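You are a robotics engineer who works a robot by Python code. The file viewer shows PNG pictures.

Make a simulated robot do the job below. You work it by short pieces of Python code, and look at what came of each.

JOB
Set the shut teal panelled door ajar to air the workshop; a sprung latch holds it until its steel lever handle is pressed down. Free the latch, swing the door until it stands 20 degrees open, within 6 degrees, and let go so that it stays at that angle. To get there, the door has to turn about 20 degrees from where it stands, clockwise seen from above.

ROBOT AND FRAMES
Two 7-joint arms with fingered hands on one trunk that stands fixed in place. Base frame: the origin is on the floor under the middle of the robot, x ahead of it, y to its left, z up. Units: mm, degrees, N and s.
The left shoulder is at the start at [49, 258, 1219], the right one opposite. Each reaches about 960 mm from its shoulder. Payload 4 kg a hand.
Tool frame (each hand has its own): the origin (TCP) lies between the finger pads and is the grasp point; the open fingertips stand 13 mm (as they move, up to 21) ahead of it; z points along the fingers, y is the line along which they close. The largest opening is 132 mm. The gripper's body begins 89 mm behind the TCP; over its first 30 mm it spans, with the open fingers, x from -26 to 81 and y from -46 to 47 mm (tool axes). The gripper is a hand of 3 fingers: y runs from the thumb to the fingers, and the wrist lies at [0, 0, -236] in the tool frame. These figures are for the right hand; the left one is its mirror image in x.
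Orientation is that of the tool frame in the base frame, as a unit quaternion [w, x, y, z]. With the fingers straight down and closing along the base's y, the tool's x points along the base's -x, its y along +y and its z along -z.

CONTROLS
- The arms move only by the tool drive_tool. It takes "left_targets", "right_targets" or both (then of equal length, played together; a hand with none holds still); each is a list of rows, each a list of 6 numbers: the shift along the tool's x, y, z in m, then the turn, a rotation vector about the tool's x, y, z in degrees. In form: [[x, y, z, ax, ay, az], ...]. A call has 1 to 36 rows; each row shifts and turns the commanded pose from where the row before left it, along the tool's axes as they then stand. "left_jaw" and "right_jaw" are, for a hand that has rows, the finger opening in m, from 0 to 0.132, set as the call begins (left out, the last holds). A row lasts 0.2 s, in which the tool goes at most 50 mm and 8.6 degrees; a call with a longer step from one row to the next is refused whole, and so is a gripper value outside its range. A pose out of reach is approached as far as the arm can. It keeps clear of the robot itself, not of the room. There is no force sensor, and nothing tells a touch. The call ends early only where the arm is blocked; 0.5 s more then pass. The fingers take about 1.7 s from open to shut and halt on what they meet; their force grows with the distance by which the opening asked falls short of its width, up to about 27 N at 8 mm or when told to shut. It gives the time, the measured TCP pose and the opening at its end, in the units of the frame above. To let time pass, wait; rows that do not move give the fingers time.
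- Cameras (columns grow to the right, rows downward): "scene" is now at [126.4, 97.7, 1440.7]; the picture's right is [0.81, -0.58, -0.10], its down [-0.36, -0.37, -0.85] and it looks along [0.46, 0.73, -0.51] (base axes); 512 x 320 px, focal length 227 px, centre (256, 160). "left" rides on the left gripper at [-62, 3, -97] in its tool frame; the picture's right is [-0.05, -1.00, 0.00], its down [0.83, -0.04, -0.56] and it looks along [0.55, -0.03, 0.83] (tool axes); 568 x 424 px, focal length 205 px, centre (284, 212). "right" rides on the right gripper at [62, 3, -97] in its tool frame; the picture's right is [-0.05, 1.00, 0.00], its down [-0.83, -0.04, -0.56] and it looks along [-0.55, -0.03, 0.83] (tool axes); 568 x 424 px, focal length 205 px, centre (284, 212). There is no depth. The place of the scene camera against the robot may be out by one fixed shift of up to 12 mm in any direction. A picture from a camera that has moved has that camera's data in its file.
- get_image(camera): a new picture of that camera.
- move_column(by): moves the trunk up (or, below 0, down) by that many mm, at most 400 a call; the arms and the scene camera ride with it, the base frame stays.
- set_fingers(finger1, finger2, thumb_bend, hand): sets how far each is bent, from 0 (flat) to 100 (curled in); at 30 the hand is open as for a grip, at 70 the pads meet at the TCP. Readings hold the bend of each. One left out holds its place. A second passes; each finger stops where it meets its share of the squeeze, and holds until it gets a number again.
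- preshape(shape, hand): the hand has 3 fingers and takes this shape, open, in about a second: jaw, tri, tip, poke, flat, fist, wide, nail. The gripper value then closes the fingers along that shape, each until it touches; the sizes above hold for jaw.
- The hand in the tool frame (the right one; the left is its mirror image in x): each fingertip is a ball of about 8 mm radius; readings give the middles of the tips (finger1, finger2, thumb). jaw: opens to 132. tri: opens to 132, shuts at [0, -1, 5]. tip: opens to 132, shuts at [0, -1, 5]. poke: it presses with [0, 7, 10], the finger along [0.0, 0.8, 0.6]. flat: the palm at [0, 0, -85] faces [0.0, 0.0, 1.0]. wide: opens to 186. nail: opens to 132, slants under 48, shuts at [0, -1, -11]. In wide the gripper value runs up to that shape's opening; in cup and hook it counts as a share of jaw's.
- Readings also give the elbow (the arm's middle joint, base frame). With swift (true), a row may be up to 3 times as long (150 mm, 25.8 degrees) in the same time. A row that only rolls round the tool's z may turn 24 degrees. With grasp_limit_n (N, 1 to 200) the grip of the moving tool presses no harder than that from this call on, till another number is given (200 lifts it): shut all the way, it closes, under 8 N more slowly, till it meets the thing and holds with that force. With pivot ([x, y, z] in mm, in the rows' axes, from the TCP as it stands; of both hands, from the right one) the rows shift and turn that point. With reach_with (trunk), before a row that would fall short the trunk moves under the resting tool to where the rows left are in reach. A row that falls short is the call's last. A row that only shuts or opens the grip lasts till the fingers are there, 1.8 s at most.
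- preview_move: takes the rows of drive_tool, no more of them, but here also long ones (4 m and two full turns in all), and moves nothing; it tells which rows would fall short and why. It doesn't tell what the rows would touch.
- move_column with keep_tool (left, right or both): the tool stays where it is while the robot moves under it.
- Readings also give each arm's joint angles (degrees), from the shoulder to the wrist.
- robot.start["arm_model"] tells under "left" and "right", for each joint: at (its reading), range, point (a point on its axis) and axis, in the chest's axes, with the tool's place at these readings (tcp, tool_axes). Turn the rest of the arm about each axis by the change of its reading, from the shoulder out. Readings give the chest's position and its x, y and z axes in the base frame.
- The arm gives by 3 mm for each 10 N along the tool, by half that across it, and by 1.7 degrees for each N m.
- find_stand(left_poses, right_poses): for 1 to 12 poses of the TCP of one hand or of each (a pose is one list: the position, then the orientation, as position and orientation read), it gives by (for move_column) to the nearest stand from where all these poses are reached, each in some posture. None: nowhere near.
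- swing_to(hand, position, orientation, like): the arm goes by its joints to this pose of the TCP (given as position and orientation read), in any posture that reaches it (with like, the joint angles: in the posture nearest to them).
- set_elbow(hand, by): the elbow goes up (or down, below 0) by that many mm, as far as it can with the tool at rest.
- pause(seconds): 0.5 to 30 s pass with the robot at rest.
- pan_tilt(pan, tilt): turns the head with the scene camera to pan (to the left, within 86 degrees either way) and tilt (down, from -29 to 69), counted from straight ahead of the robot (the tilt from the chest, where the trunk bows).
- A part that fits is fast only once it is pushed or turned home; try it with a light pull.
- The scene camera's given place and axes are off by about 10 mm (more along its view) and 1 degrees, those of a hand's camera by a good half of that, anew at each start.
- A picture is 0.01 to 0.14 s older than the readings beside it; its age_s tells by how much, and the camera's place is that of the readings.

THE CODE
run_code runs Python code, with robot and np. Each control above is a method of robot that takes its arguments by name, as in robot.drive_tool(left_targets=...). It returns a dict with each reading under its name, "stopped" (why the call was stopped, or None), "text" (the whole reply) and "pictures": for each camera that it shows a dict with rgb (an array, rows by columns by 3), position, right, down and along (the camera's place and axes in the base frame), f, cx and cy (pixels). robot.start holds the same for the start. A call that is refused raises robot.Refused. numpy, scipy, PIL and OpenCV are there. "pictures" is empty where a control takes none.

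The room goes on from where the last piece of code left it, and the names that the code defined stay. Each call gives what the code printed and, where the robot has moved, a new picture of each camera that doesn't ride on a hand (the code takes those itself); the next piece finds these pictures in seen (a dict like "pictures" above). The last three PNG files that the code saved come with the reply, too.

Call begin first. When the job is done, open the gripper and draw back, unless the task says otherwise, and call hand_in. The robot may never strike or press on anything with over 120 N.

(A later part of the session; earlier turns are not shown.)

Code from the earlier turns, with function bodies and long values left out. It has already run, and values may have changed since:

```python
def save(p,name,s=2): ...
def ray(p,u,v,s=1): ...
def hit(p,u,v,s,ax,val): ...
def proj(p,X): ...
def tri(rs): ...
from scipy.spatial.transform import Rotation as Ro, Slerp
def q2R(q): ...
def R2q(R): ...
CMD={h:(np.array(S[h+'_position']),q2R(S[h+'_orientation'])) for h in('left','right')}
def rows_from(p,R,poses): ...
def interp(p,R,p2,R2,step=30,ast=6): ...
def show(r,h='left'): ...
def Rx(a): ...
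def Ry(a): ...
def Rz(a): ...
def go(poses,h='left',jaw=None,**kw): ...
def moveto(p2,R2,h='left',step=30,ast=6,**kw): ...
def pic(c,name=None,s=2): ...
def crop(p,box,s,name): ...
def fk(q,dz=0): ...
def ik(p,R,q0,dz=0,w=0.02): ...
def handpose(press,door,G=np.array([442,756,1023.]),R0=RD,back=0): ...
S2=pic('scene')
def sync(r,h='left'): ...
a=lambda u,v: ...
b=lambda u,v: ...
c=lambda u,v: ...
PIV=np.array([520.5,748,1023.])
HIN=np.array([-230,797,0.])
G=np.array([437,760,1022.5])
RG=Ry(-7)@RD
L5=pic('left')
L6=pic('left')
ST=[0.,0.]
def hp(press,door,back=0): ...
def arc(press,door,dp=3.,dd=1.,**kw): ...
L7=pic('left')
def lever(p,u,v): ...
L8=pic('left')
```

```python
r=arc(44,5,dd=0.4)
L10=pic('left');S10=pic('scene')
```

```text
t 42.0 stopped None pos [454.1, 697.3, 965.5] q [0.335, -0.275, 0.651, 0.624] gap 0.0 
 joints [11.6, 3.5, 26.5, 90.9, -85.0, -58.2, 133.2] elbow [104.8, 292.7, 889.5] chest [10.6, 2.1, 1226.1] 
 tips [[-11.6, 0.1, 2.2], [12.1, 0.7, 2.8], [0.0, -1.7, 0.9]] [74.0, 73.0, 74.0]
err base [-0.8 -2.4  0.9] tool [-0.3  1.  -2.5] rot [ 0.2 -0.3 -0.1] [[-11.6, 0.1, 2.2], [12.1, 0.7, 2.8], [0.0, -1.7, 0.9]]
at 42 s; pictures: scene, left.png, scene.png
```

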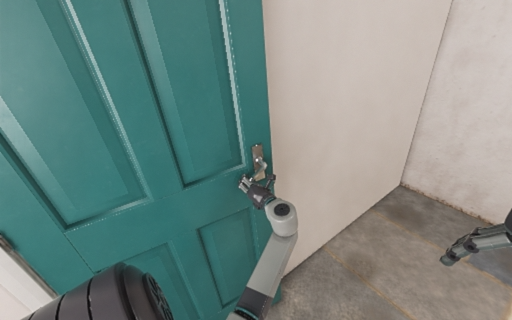

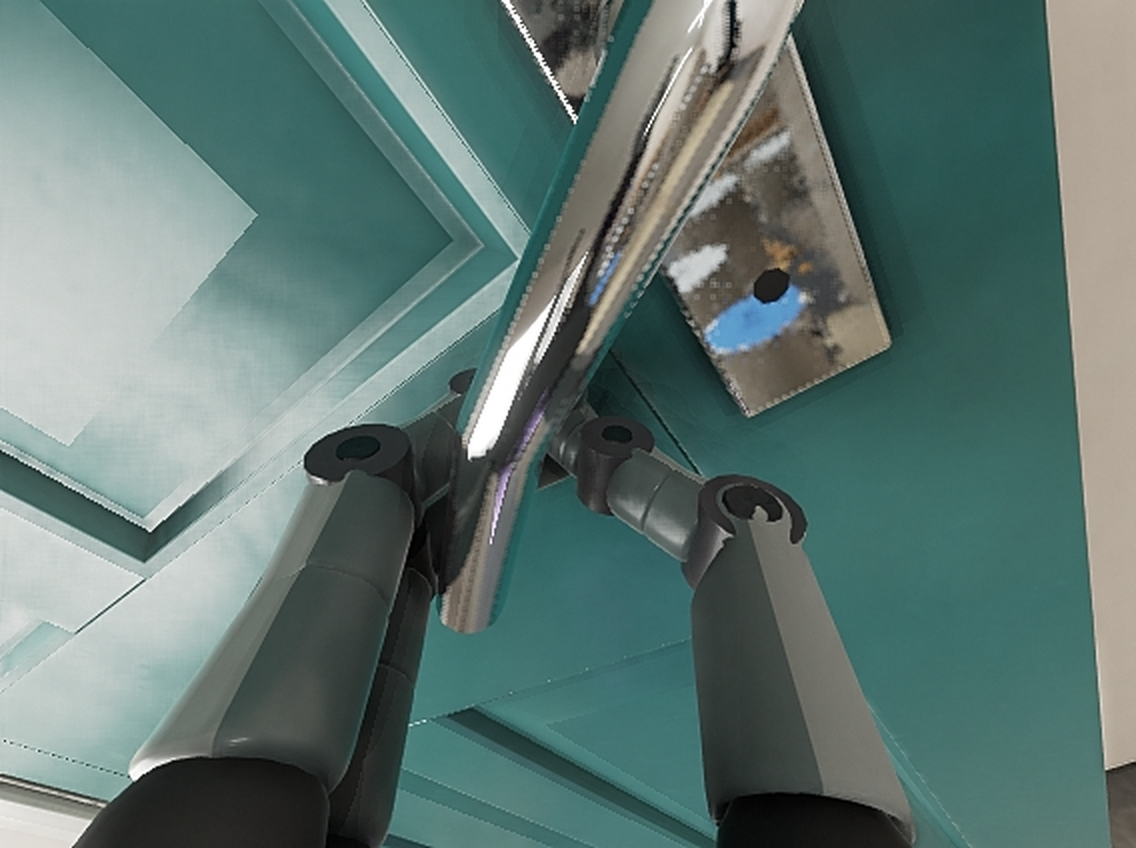

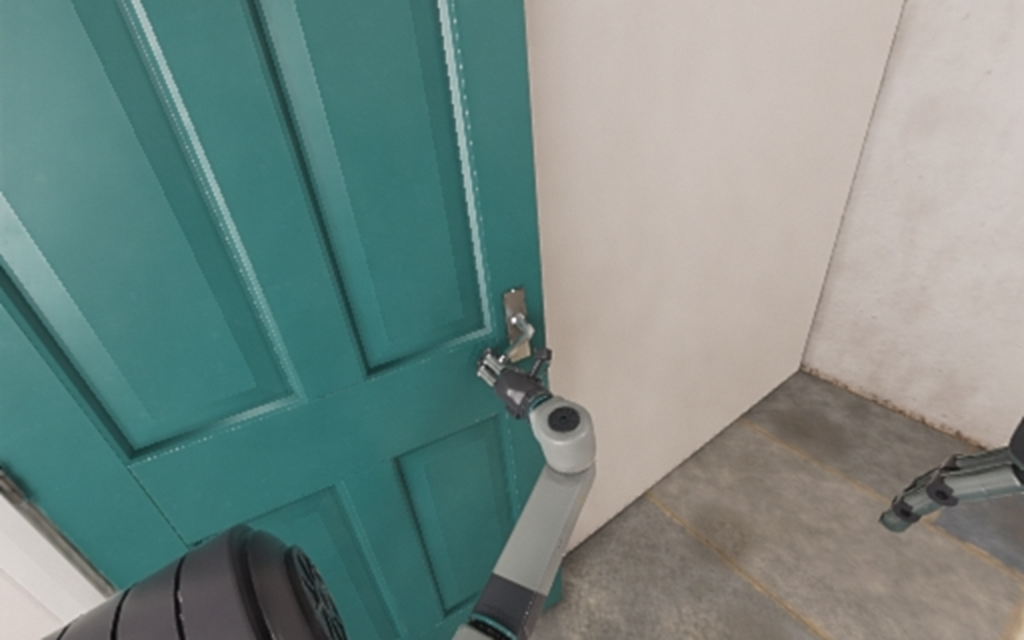

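```python
ps=[hp(44-14*i/30,5+13*i/30) for i in range(1,31)]
print(robot.preview_move(left_targets=rows_from(*CMD['left'],ps))['text'])
r=arc(34,12,dd=0.4)
L11=pic('left');S11=pic('scene')
```

```text
every row is in reach
left fingertips at the last pose, as now bent (base frame): [[414.0, 550.0, 989.0], [395.0, 557.0, 976.0], [405.0, 552.0, 980.0]]
t 46.5 stopped None pos [429.1, 615.4, 976.4] q [0.319, -0.175, 0.684, 0.632] gap 0.0 
 joints [0.6, -3.8, 20.8, 106.6, -85.3, -56.8, 119.7] elbow [39.6, 247.4, 884.1] chest [11.2, 0.1, 1226.7] 
 tips [[-11.6, 0.1, 2.2], [12.1, 0.7, 2.8], [0.0, -1.7, 0.9]] [74.0, 73.0, 74.0]
err base [ 0.2 -3.6  0.5] tool [-1.1 -0.3 -3.5] rot [-0.  -0.4 -0. ] [[-11.4, 0.8, 2.1], [12.1, 0.7, 2.8], [0.0, -1.7, 0.9]]
at 47 s; pictures: scene, left.png, scene.png
```

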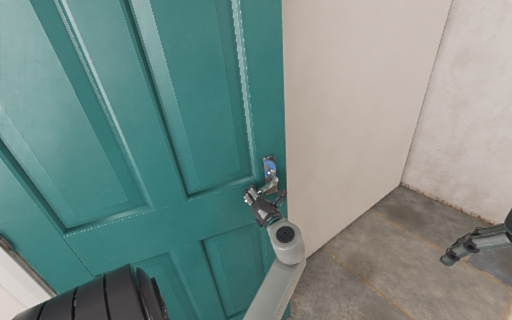

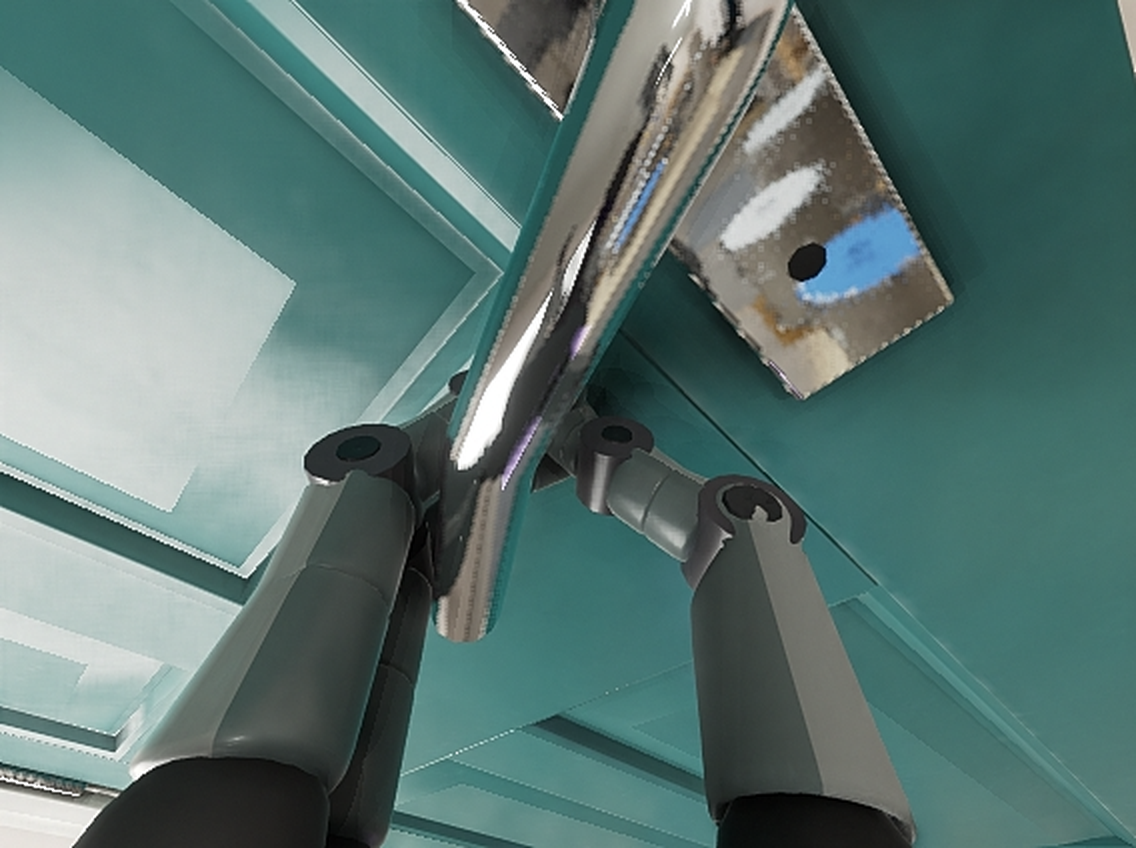

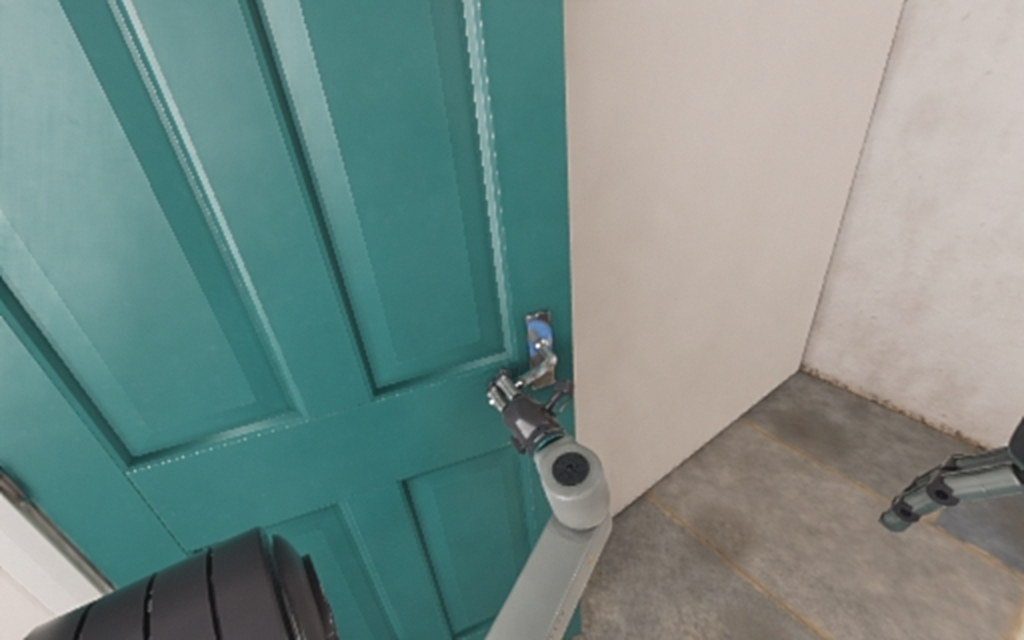

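```python
from scipy.optimize import minimize_scalar
KEY=np.array([520.6,799.5,968.0]);C_LL=np.array([499,799,932.5]);C_LR=np.array([540.5,799,932.5]);C_UL=np.array([499,799,1082.]);C_UR=np.array([540.5,799,1082.])
def doorang(p,obs):
    f=lambda a:sum(np.sum((proj(p,HIN+Rz(-a)@(X-HIN))*2-np.array(uv))**2) for X,uv in obs)
    s=minimize_scalar(f,bounds=(-3,30),method='bounded',options=dict(xatol=1e-3))
    g=np.arange(-3,30,.05);a=g[np.argmin([f(x) for x in g])]
    return round(a,2),round(np.sqrt(f(a)/len(obs)),1)
print(doorang(L11,[(KEY,(807,262)),(C_LL,(803,398)),(C_LR,(955,300))]))
print(doorang(S11,[(C_UL,(526,315)),(C_UR,(550,311))]), doorang(S2,[(C_UL,(478,273)),(C_UR,(495,269))]))
print(doorang(L8,[(KEY,(773,229)),(C_LL,(776,350)),(C_LR,(891,262))]))
```

```text
(np.float64(15.2), np.float64(9.4))
(np.float64(14.95), np.float64(1.5)) (np.float64(-0.15), np.float64(1.7))
(np.float64(0.5), np.float64(7.5))
at 47 s; pictures: none, as the robot has not moved
```

```python
r=arc(30,16.2,dd=0.3)
r=arc(26,17,dp=1,dd=0.15)
r=arc(0,17,dp=2)
L12=pic('left');S12=pic('scene')
```

```text
t 50.2 stopped None pos [412.5, 570.5, 981.8] q [0.317, -0.124, 0.696, 0.633] gap 0.0 
 joints [-6.5, -7.2, 16.5, 114.5, -86.5, -55.9, 114.9] elbow [1.8, 222.1, 887.5] chest [11.1, 0.0, 1226.7] 
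 tips [[-12.1, -0.2, 2.8], [12.1, 0.7, 2.8], [0.4, -0.9, 1.0]] [74.0, 73.0, 73.0]
err base [ 1.4 -1.7  0.8] tool [-1.9 -0.5 -1.2] rot [ 0.1 -0.3  0.3] [[-12.1, -0.2, 2.8], [12.1, 0.7, 2.8], [0.4, -0.9, 1.0]]
t 52.2 stopped None pos [405.8, 561.0, 986.3] q [0.298, -0.096, 0.699, 0.643] gap 0.0 
 joints [-8.2, -7.9, 15.5, 116.4, -87.0, -55.9, 110.7] elbow [-9.7, 220.8, 889.3] chest [11.2, 0.1, 1226.7] 
 tips [[-12.1, -0.2, 2.8], [12.1, 0.7, 2.8], [0.4, -0.9, 1.0]] [74.0, 73.0, 73.0]
err base [ 0.5 -3.1  0.4] tool [-1.3 -0.4 -2.8] rot [-0.2 -0.2  0.3] [[-12.1, -0.2, 2.8], [12.1, 0.7, 2.8], [0.4, -0.9, 1.0]]
t 55.5 stopped None pos [398.7, 564.7, 1022.7] q [0.149, 0.063, 0.702, 0.693] gap 0.0 
 joints [-7.3, -7.6, 15.4, 121.7, -82.9, -56.5, 77.6] elbow [-3.5, 220.0, 885.9] chest [11.4, 0.1, 1226.7] 
 tips [[-12.6, -0.1, 2.3], [12.2, 0.3, 2.8], [0.4, -0.9, 1.0]] [74.0, 73.0, 73.0]
err base [ 1.7 -1.8  0.1] tool [-2.1 -0.2 -1.2] rot [-0.3 -0.3 -0. ] [[-12.6, -0.1, 2.3], [12.2, 0.3, 2.8], [0.4, -0.9, 1.0]]
at 56 s; pictures: scene, left.png, scene.png
```

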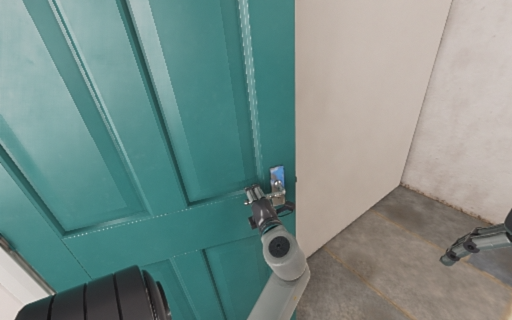

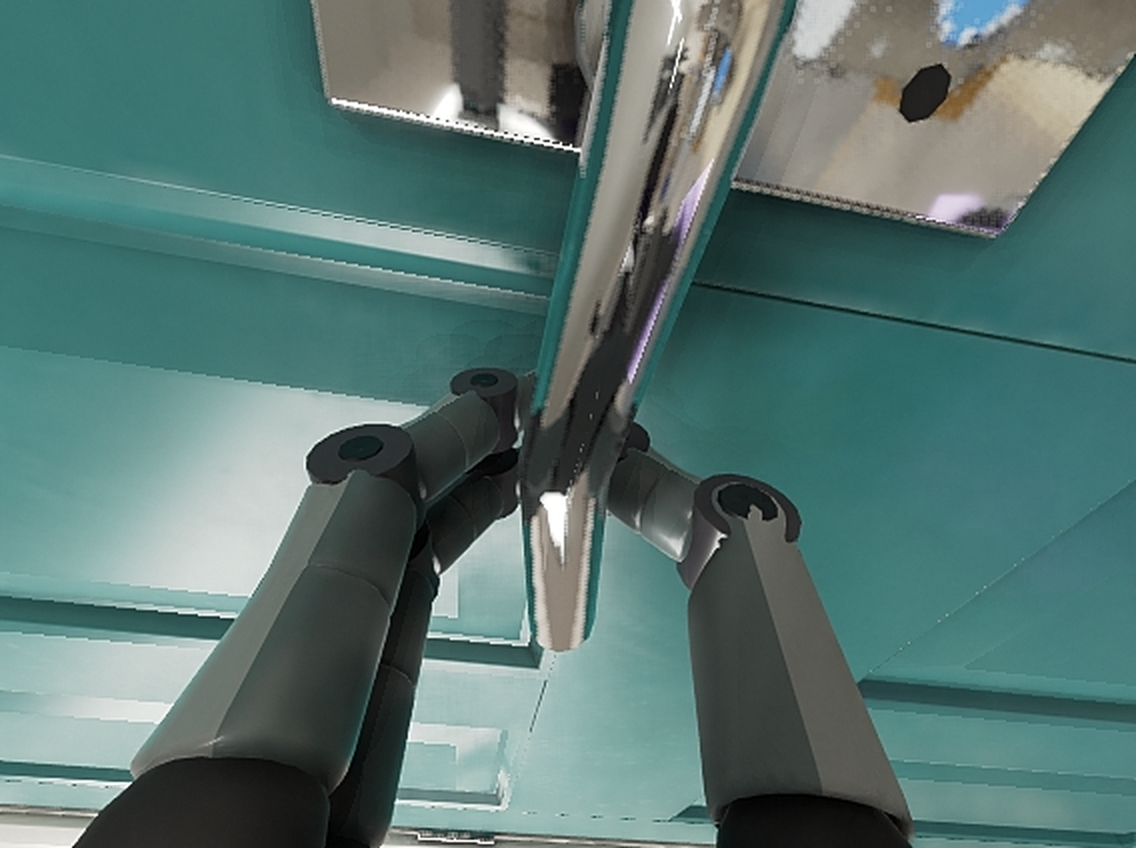

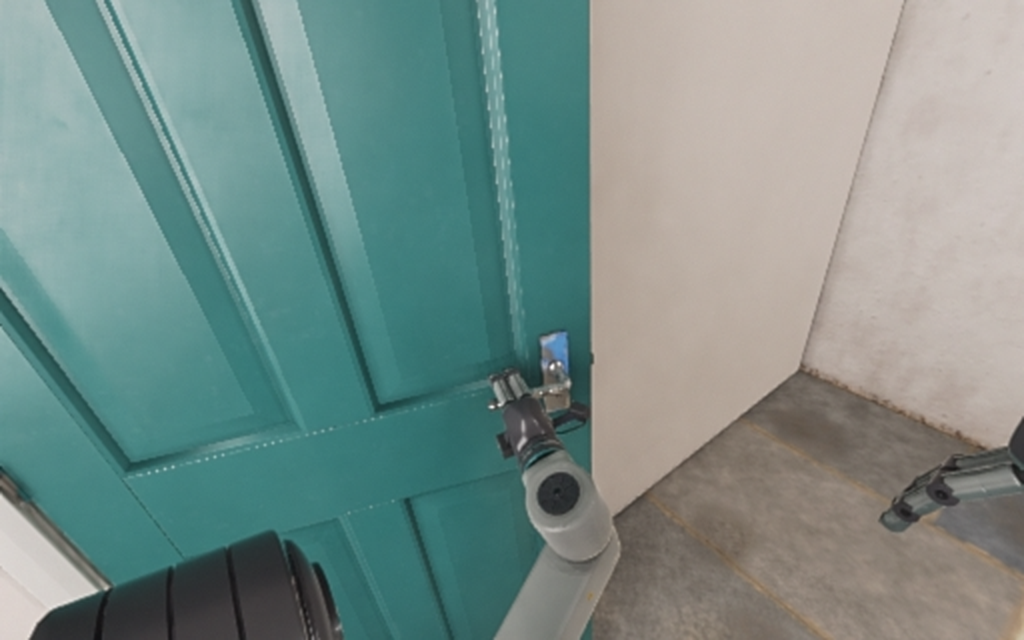

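```python
print(doorang(S12,[(C_UL,(540,336)),(C_UR,(567,331))]),doorang(L12,[(KEY,(925,92)),(C_LL,(997,237)),(C_UL,(330,103))]))
r=moveto(*hp(0,17,back=18),step=4)
r=robot.drive_tool(left_targets=[[0]*6]*6,left_jaw=0.07);show(r)
L13=pic('left');S13=pic('scene')
p,R=hp(0,17,back=130)
print(robot.preview_move(left_targets=rows_from(*CMD['left'],interp(*CMD['left'],p,R,10)))['text'])
```

```text
(np.float64(20.05), np.float64(1.6)) (np.float64(19.8), np.float64(7.1))
t 57.5 stopped None pos [390.8, 547.3, 1022.3] q [0.149, 0.063, 0.702, 0.693] gap 0.0 
 joints [-9.2, -9.0, 13.4, 123.2, -85.1, -57.5, 78.5] elbow [-14.9, 212.4, 891.1] chest [11.4, 0.0, 1226.7] 
 tips [[-12.6, -0.1, 2.3], [12.2, 0.3, 2.8], [0.4, -0.9, 1.0]] [74.0, 73.0, 72.0]
t 59.6 stopped None pos [390.8, 547.3, 1022.5] q [0.149, 0.063, 0.702, 0.693] gap 70.3 
 joints [-9.1, -9.0, 13.4, 123.2, -85.1, -57.5, 78.4] elbow [-12.1, 211.5, 888.3] chest [11.4, 0.0, 1226.7] 
 tips [[-12.3, 43.5, 5.0], [11.7, 43.7, 5.7], [-0.6, -44.2, 4.5]] [49.0, 49.0, 49.0]
every row is in reach
left fingertips at the last pose, as now bent (base frame): [[367.0, 443.0, 1066.0], [344.0, 450.0, 1063.0], [365.0, 443.0, 978.0]]
at 60 s; pictures: scene, left.png, scene.png
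```

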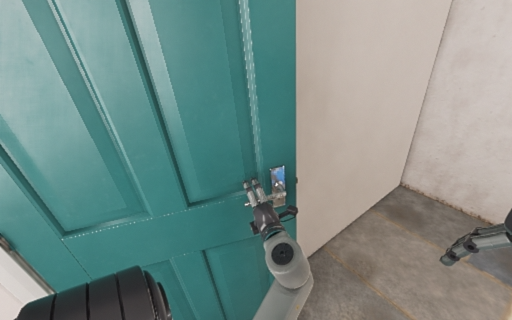

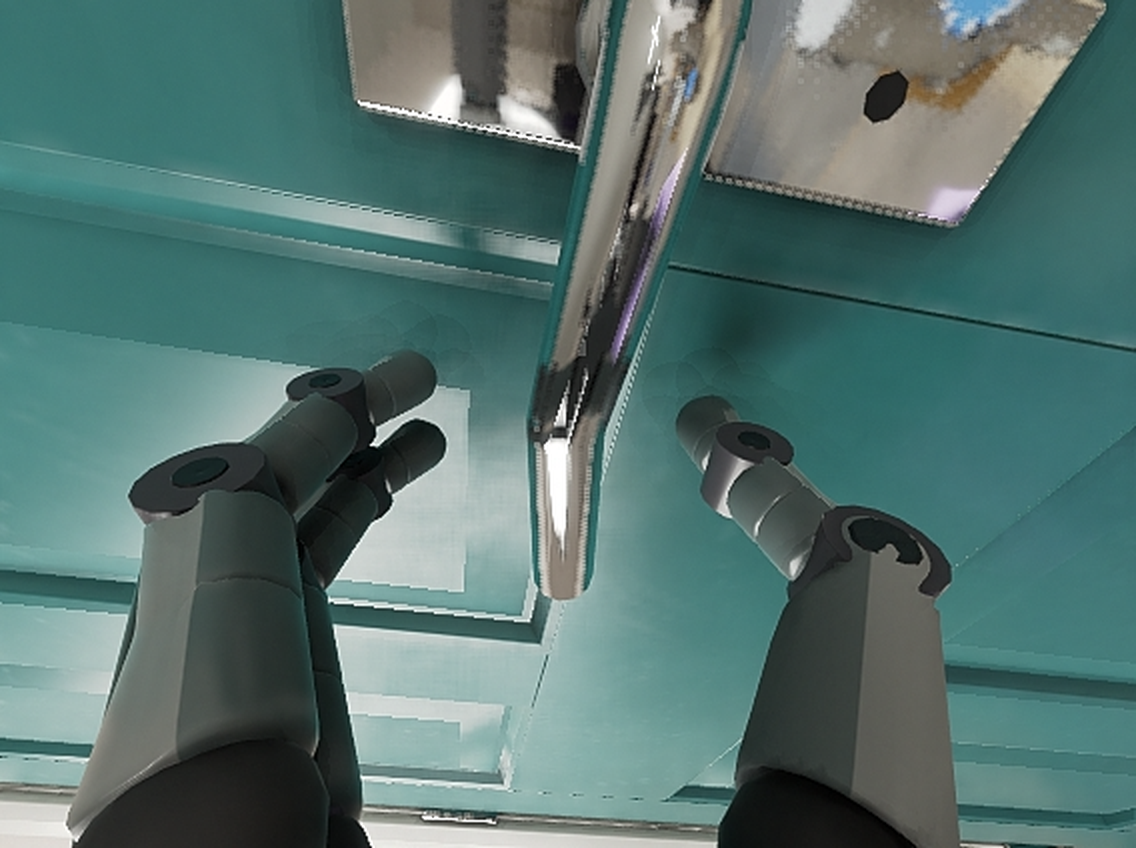

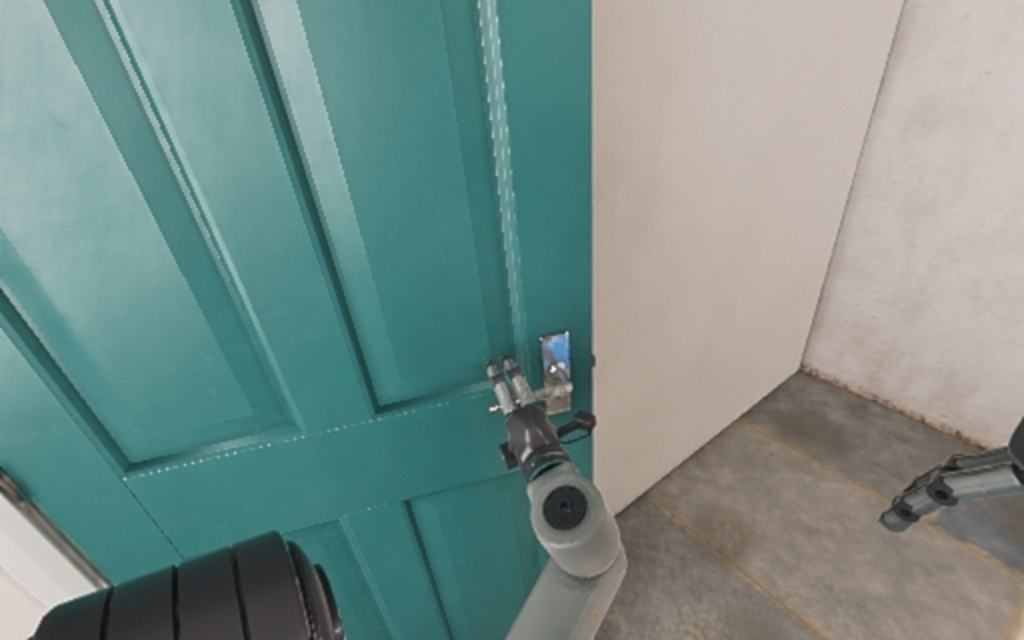

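```python
r=robot.set_elbow(hand='left',by=8) if False else None
r=moveto(*hp(0,17,back=100),step=10)
p,R=hp(0,17,back=100)
r=moveto(p+[35,-45,0],Rz(8)@R,step=12,ast=2,jaw=0.132)
r=robot.pause(seconds=1)
S14=pic('scene','x.png');L14=pic('left','x.png')
r=robot.pause(seconds=10);show(r)
S15=pic('scene');L15=pic('left')
import cv2
def shift(A,B,box):
    g=lambda P:cv2.cvtColor(np.asarray(P['rgb']).astype(np.uint8),cv2.COLOR_RGB2GRAY)[box[1]:box[3],box[0]:box[2]].astype(np.float32)
    return cv2.phaseCorrelate(g(A),g(B))
print(shift(S14,S15,(230,120,310,215)),shift(L14,L15,(200,0,400,190)))
crop(S15,(240,140,320,220),10,'b.png')
```

```text
t 62.5 stopped None pos [366.8, 468.6, 1022.8] q [0.149, 0.063, 0.702, 0.693] gap 70.3 
 joints [-17.0, -6.5, -0.6, 127.4, -91.6, -69.9, 82.4] elbow [-55.5, 218.2, 900.8] chest [10.7, 0.8, 1226.3] 
 tips [[-12.3, 43.5, 5.0], [11.7, 43.7, 5.7], [-0.6, -44.2, 4.5]] [49.0, 49.0, 49.0]
t 64.0 stopped None pos [403.2, 424.1, 1022.3] q [0.097, 0.015, 0.706, 0.702] gap 131.8 
 joints [-4.5, -8.6, -6.2, 116.4, -98.2, -82.9, 80.7] elbow [14.6, 205.5, 888.6] chest [10.4, 0.5, 1227.1] 
 tips [[-12.0, 73.7, 5.4], [11.4, 74.2, 4.6], [0.0, -75.8, 4.7]] [30.0, 30.0, 26.0]
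t 75.0 stopped None pos [402.9, 424.6, 1021.8] q [0.097, 0.015, 0.706, 0.702] gap 131.7 
 joints [-4.6, -8.6, -6.2, 116.4, -98.1, -82.8, 80.8] elbow [14.1, 201.0, 885.9] chest [10.3, 0.6, 1227.1] 
 tips [[-12.0, 73.7, 5.4], [11.4, 74.2, 4.6], [0.0, -75.8, 5.5]] [30.0, 30.0, 26.0]
((0.027049393068899974, -0.026373499527110766), 0.994823596936961) ((-0.06512186220504645, 0.0593611695265821), 0.9914239776879549)
at 75 s; pictures: scene, scene.png, left.png, b.png
```

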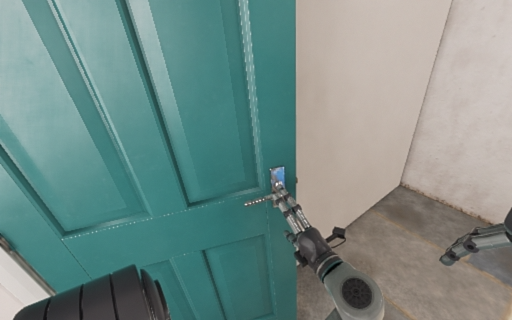

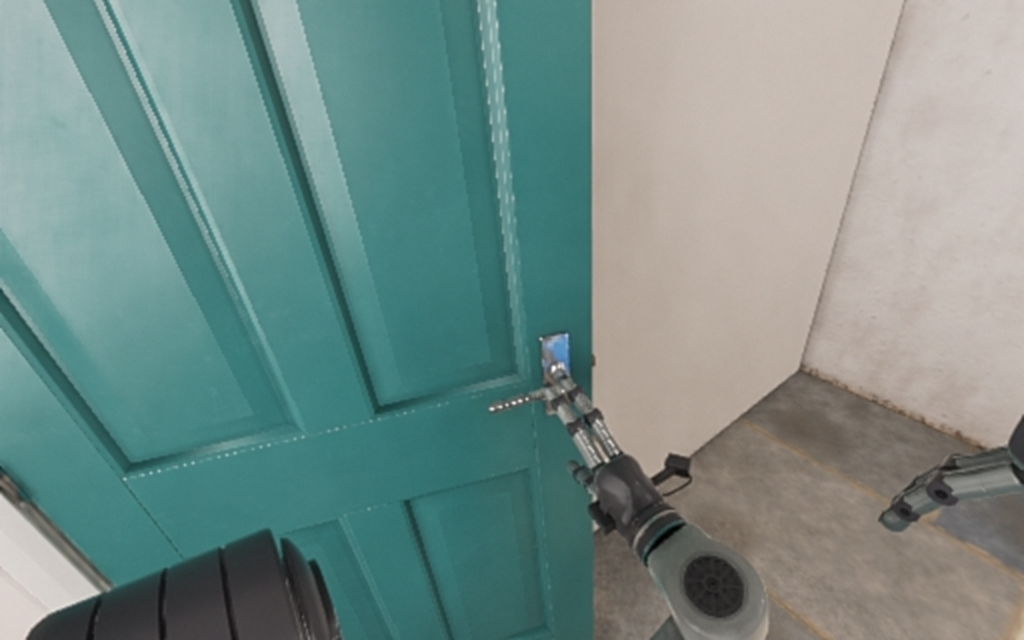

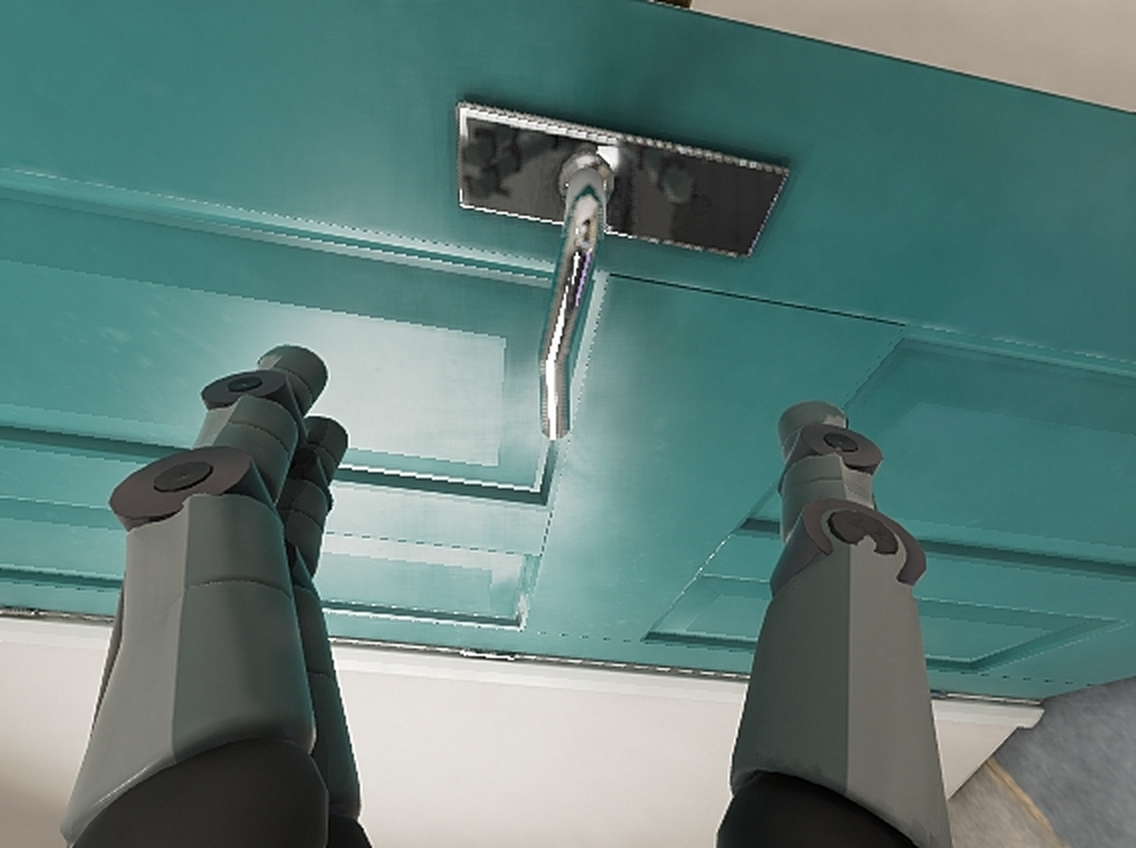

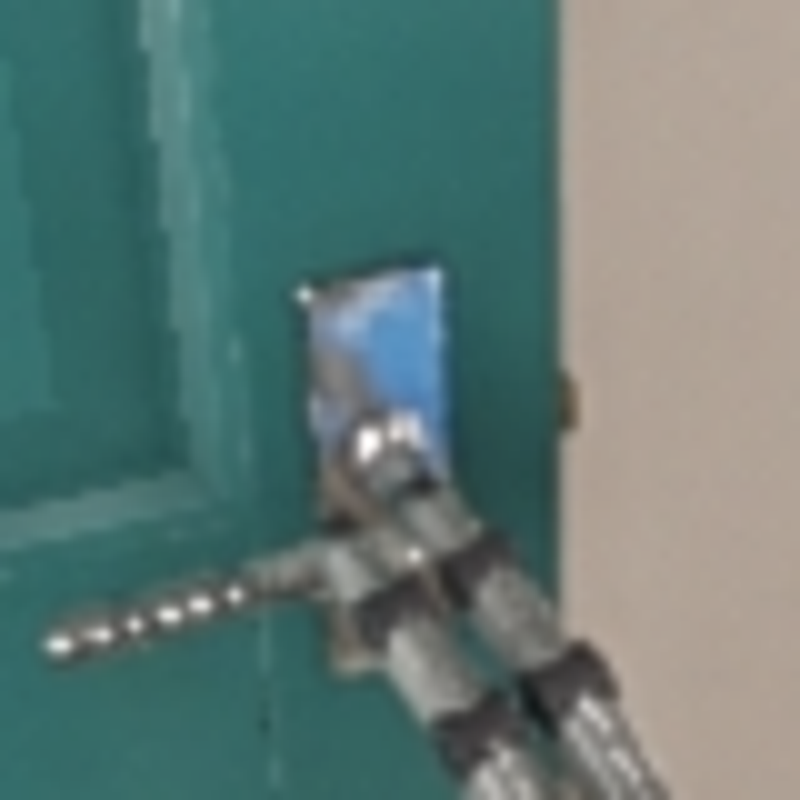

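```python
print(doorang(S15,[(C_UL,(540.5,338)),(C_UR,(568,333.5))]),doorang(L15,[(C_UL,(459,207)),(C_UR,(457,101)),(C_LL,(748,256)),(C_LR,(790,168))]))
p,R=CMD['left'];W=p-236*R[:,2];R2=Rz(-50)@R
ps=[]
for i in range(1,13):
    Ri=Rz(-50*i/12)@R;ps.append((W+236*Ri[:,2],Ri))
print(ps[-1][0],robot.preview_move(left_targets=rows_from(p,R,ps))['text'])
r=go(ps)
r=robot.pause(seconds=3)
S16=pic('scene');print(shift(S15,S16,(230,100,310,180)))
R16=pic('right')
```

```text
(np.float64(20.5), np.float64(2.0)) (np.float64(20.45), np.float64(7.6))
[ 568.2  314.4 1022.5] every row is in reach
left fingertips at the last pose, as now bent (base frame): [[574.0, 312.0, 1096.0], [562.0, 332.0, 1093.0], [577.0, 307.0, 946.0]]
t 77.8 stopped None pos [568.0, 312.5, 1019.1] q [0.387, 0.311, 0.635, 0.591] gap 131.7 
 joints [-2.8, 2.6, -15.3, 116.9, -74.2, -48.7, 74.0] elbow [22.2, 266.0, 884.2] chest [10.4, 0.8, 1227.1] 
 tips [[-12.0, 73.7, 5.4], [11.4, 74.2, 4.6], [0.0, -75.8, 5.5]] [30.0, 30.0, 26.0]
((-0.01051823862088952, 0.03872381555565596), 0.9958527244627475)
at 81 s; pictures: scene, scene.png, right.png
```

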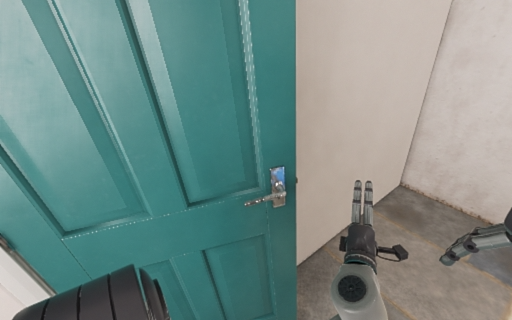

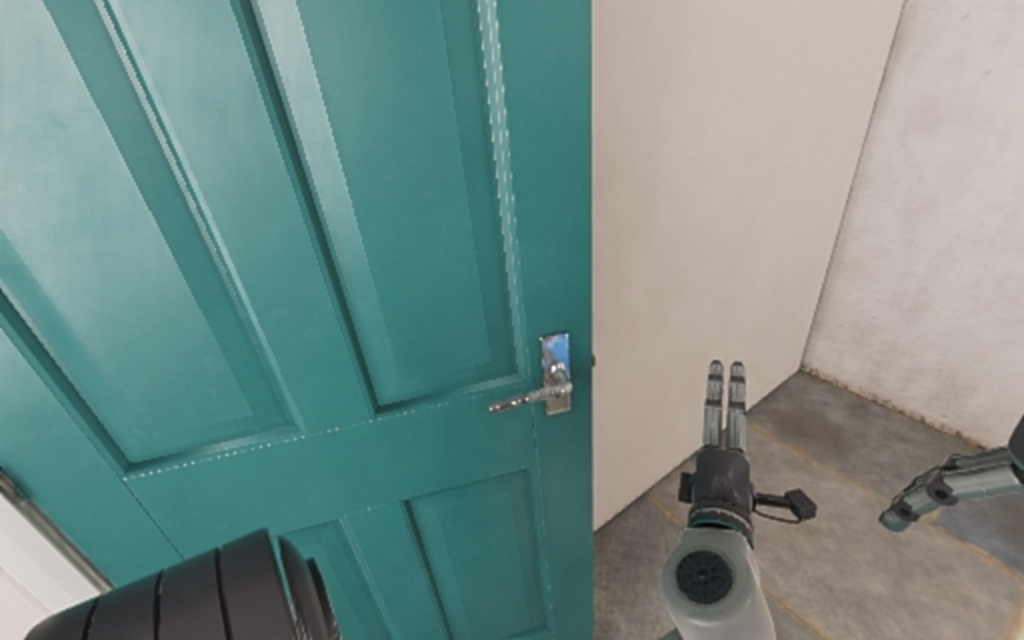

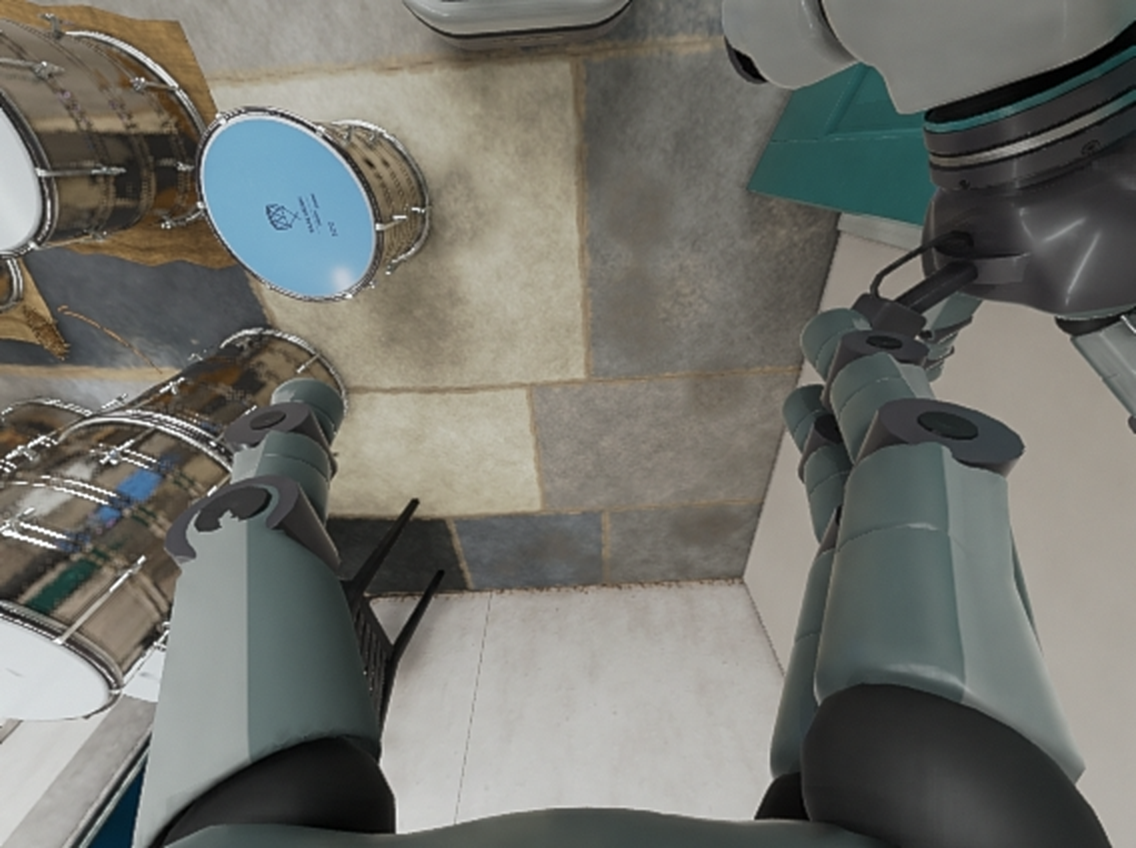

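Request:
hand_in()

```text
Handed in.
```

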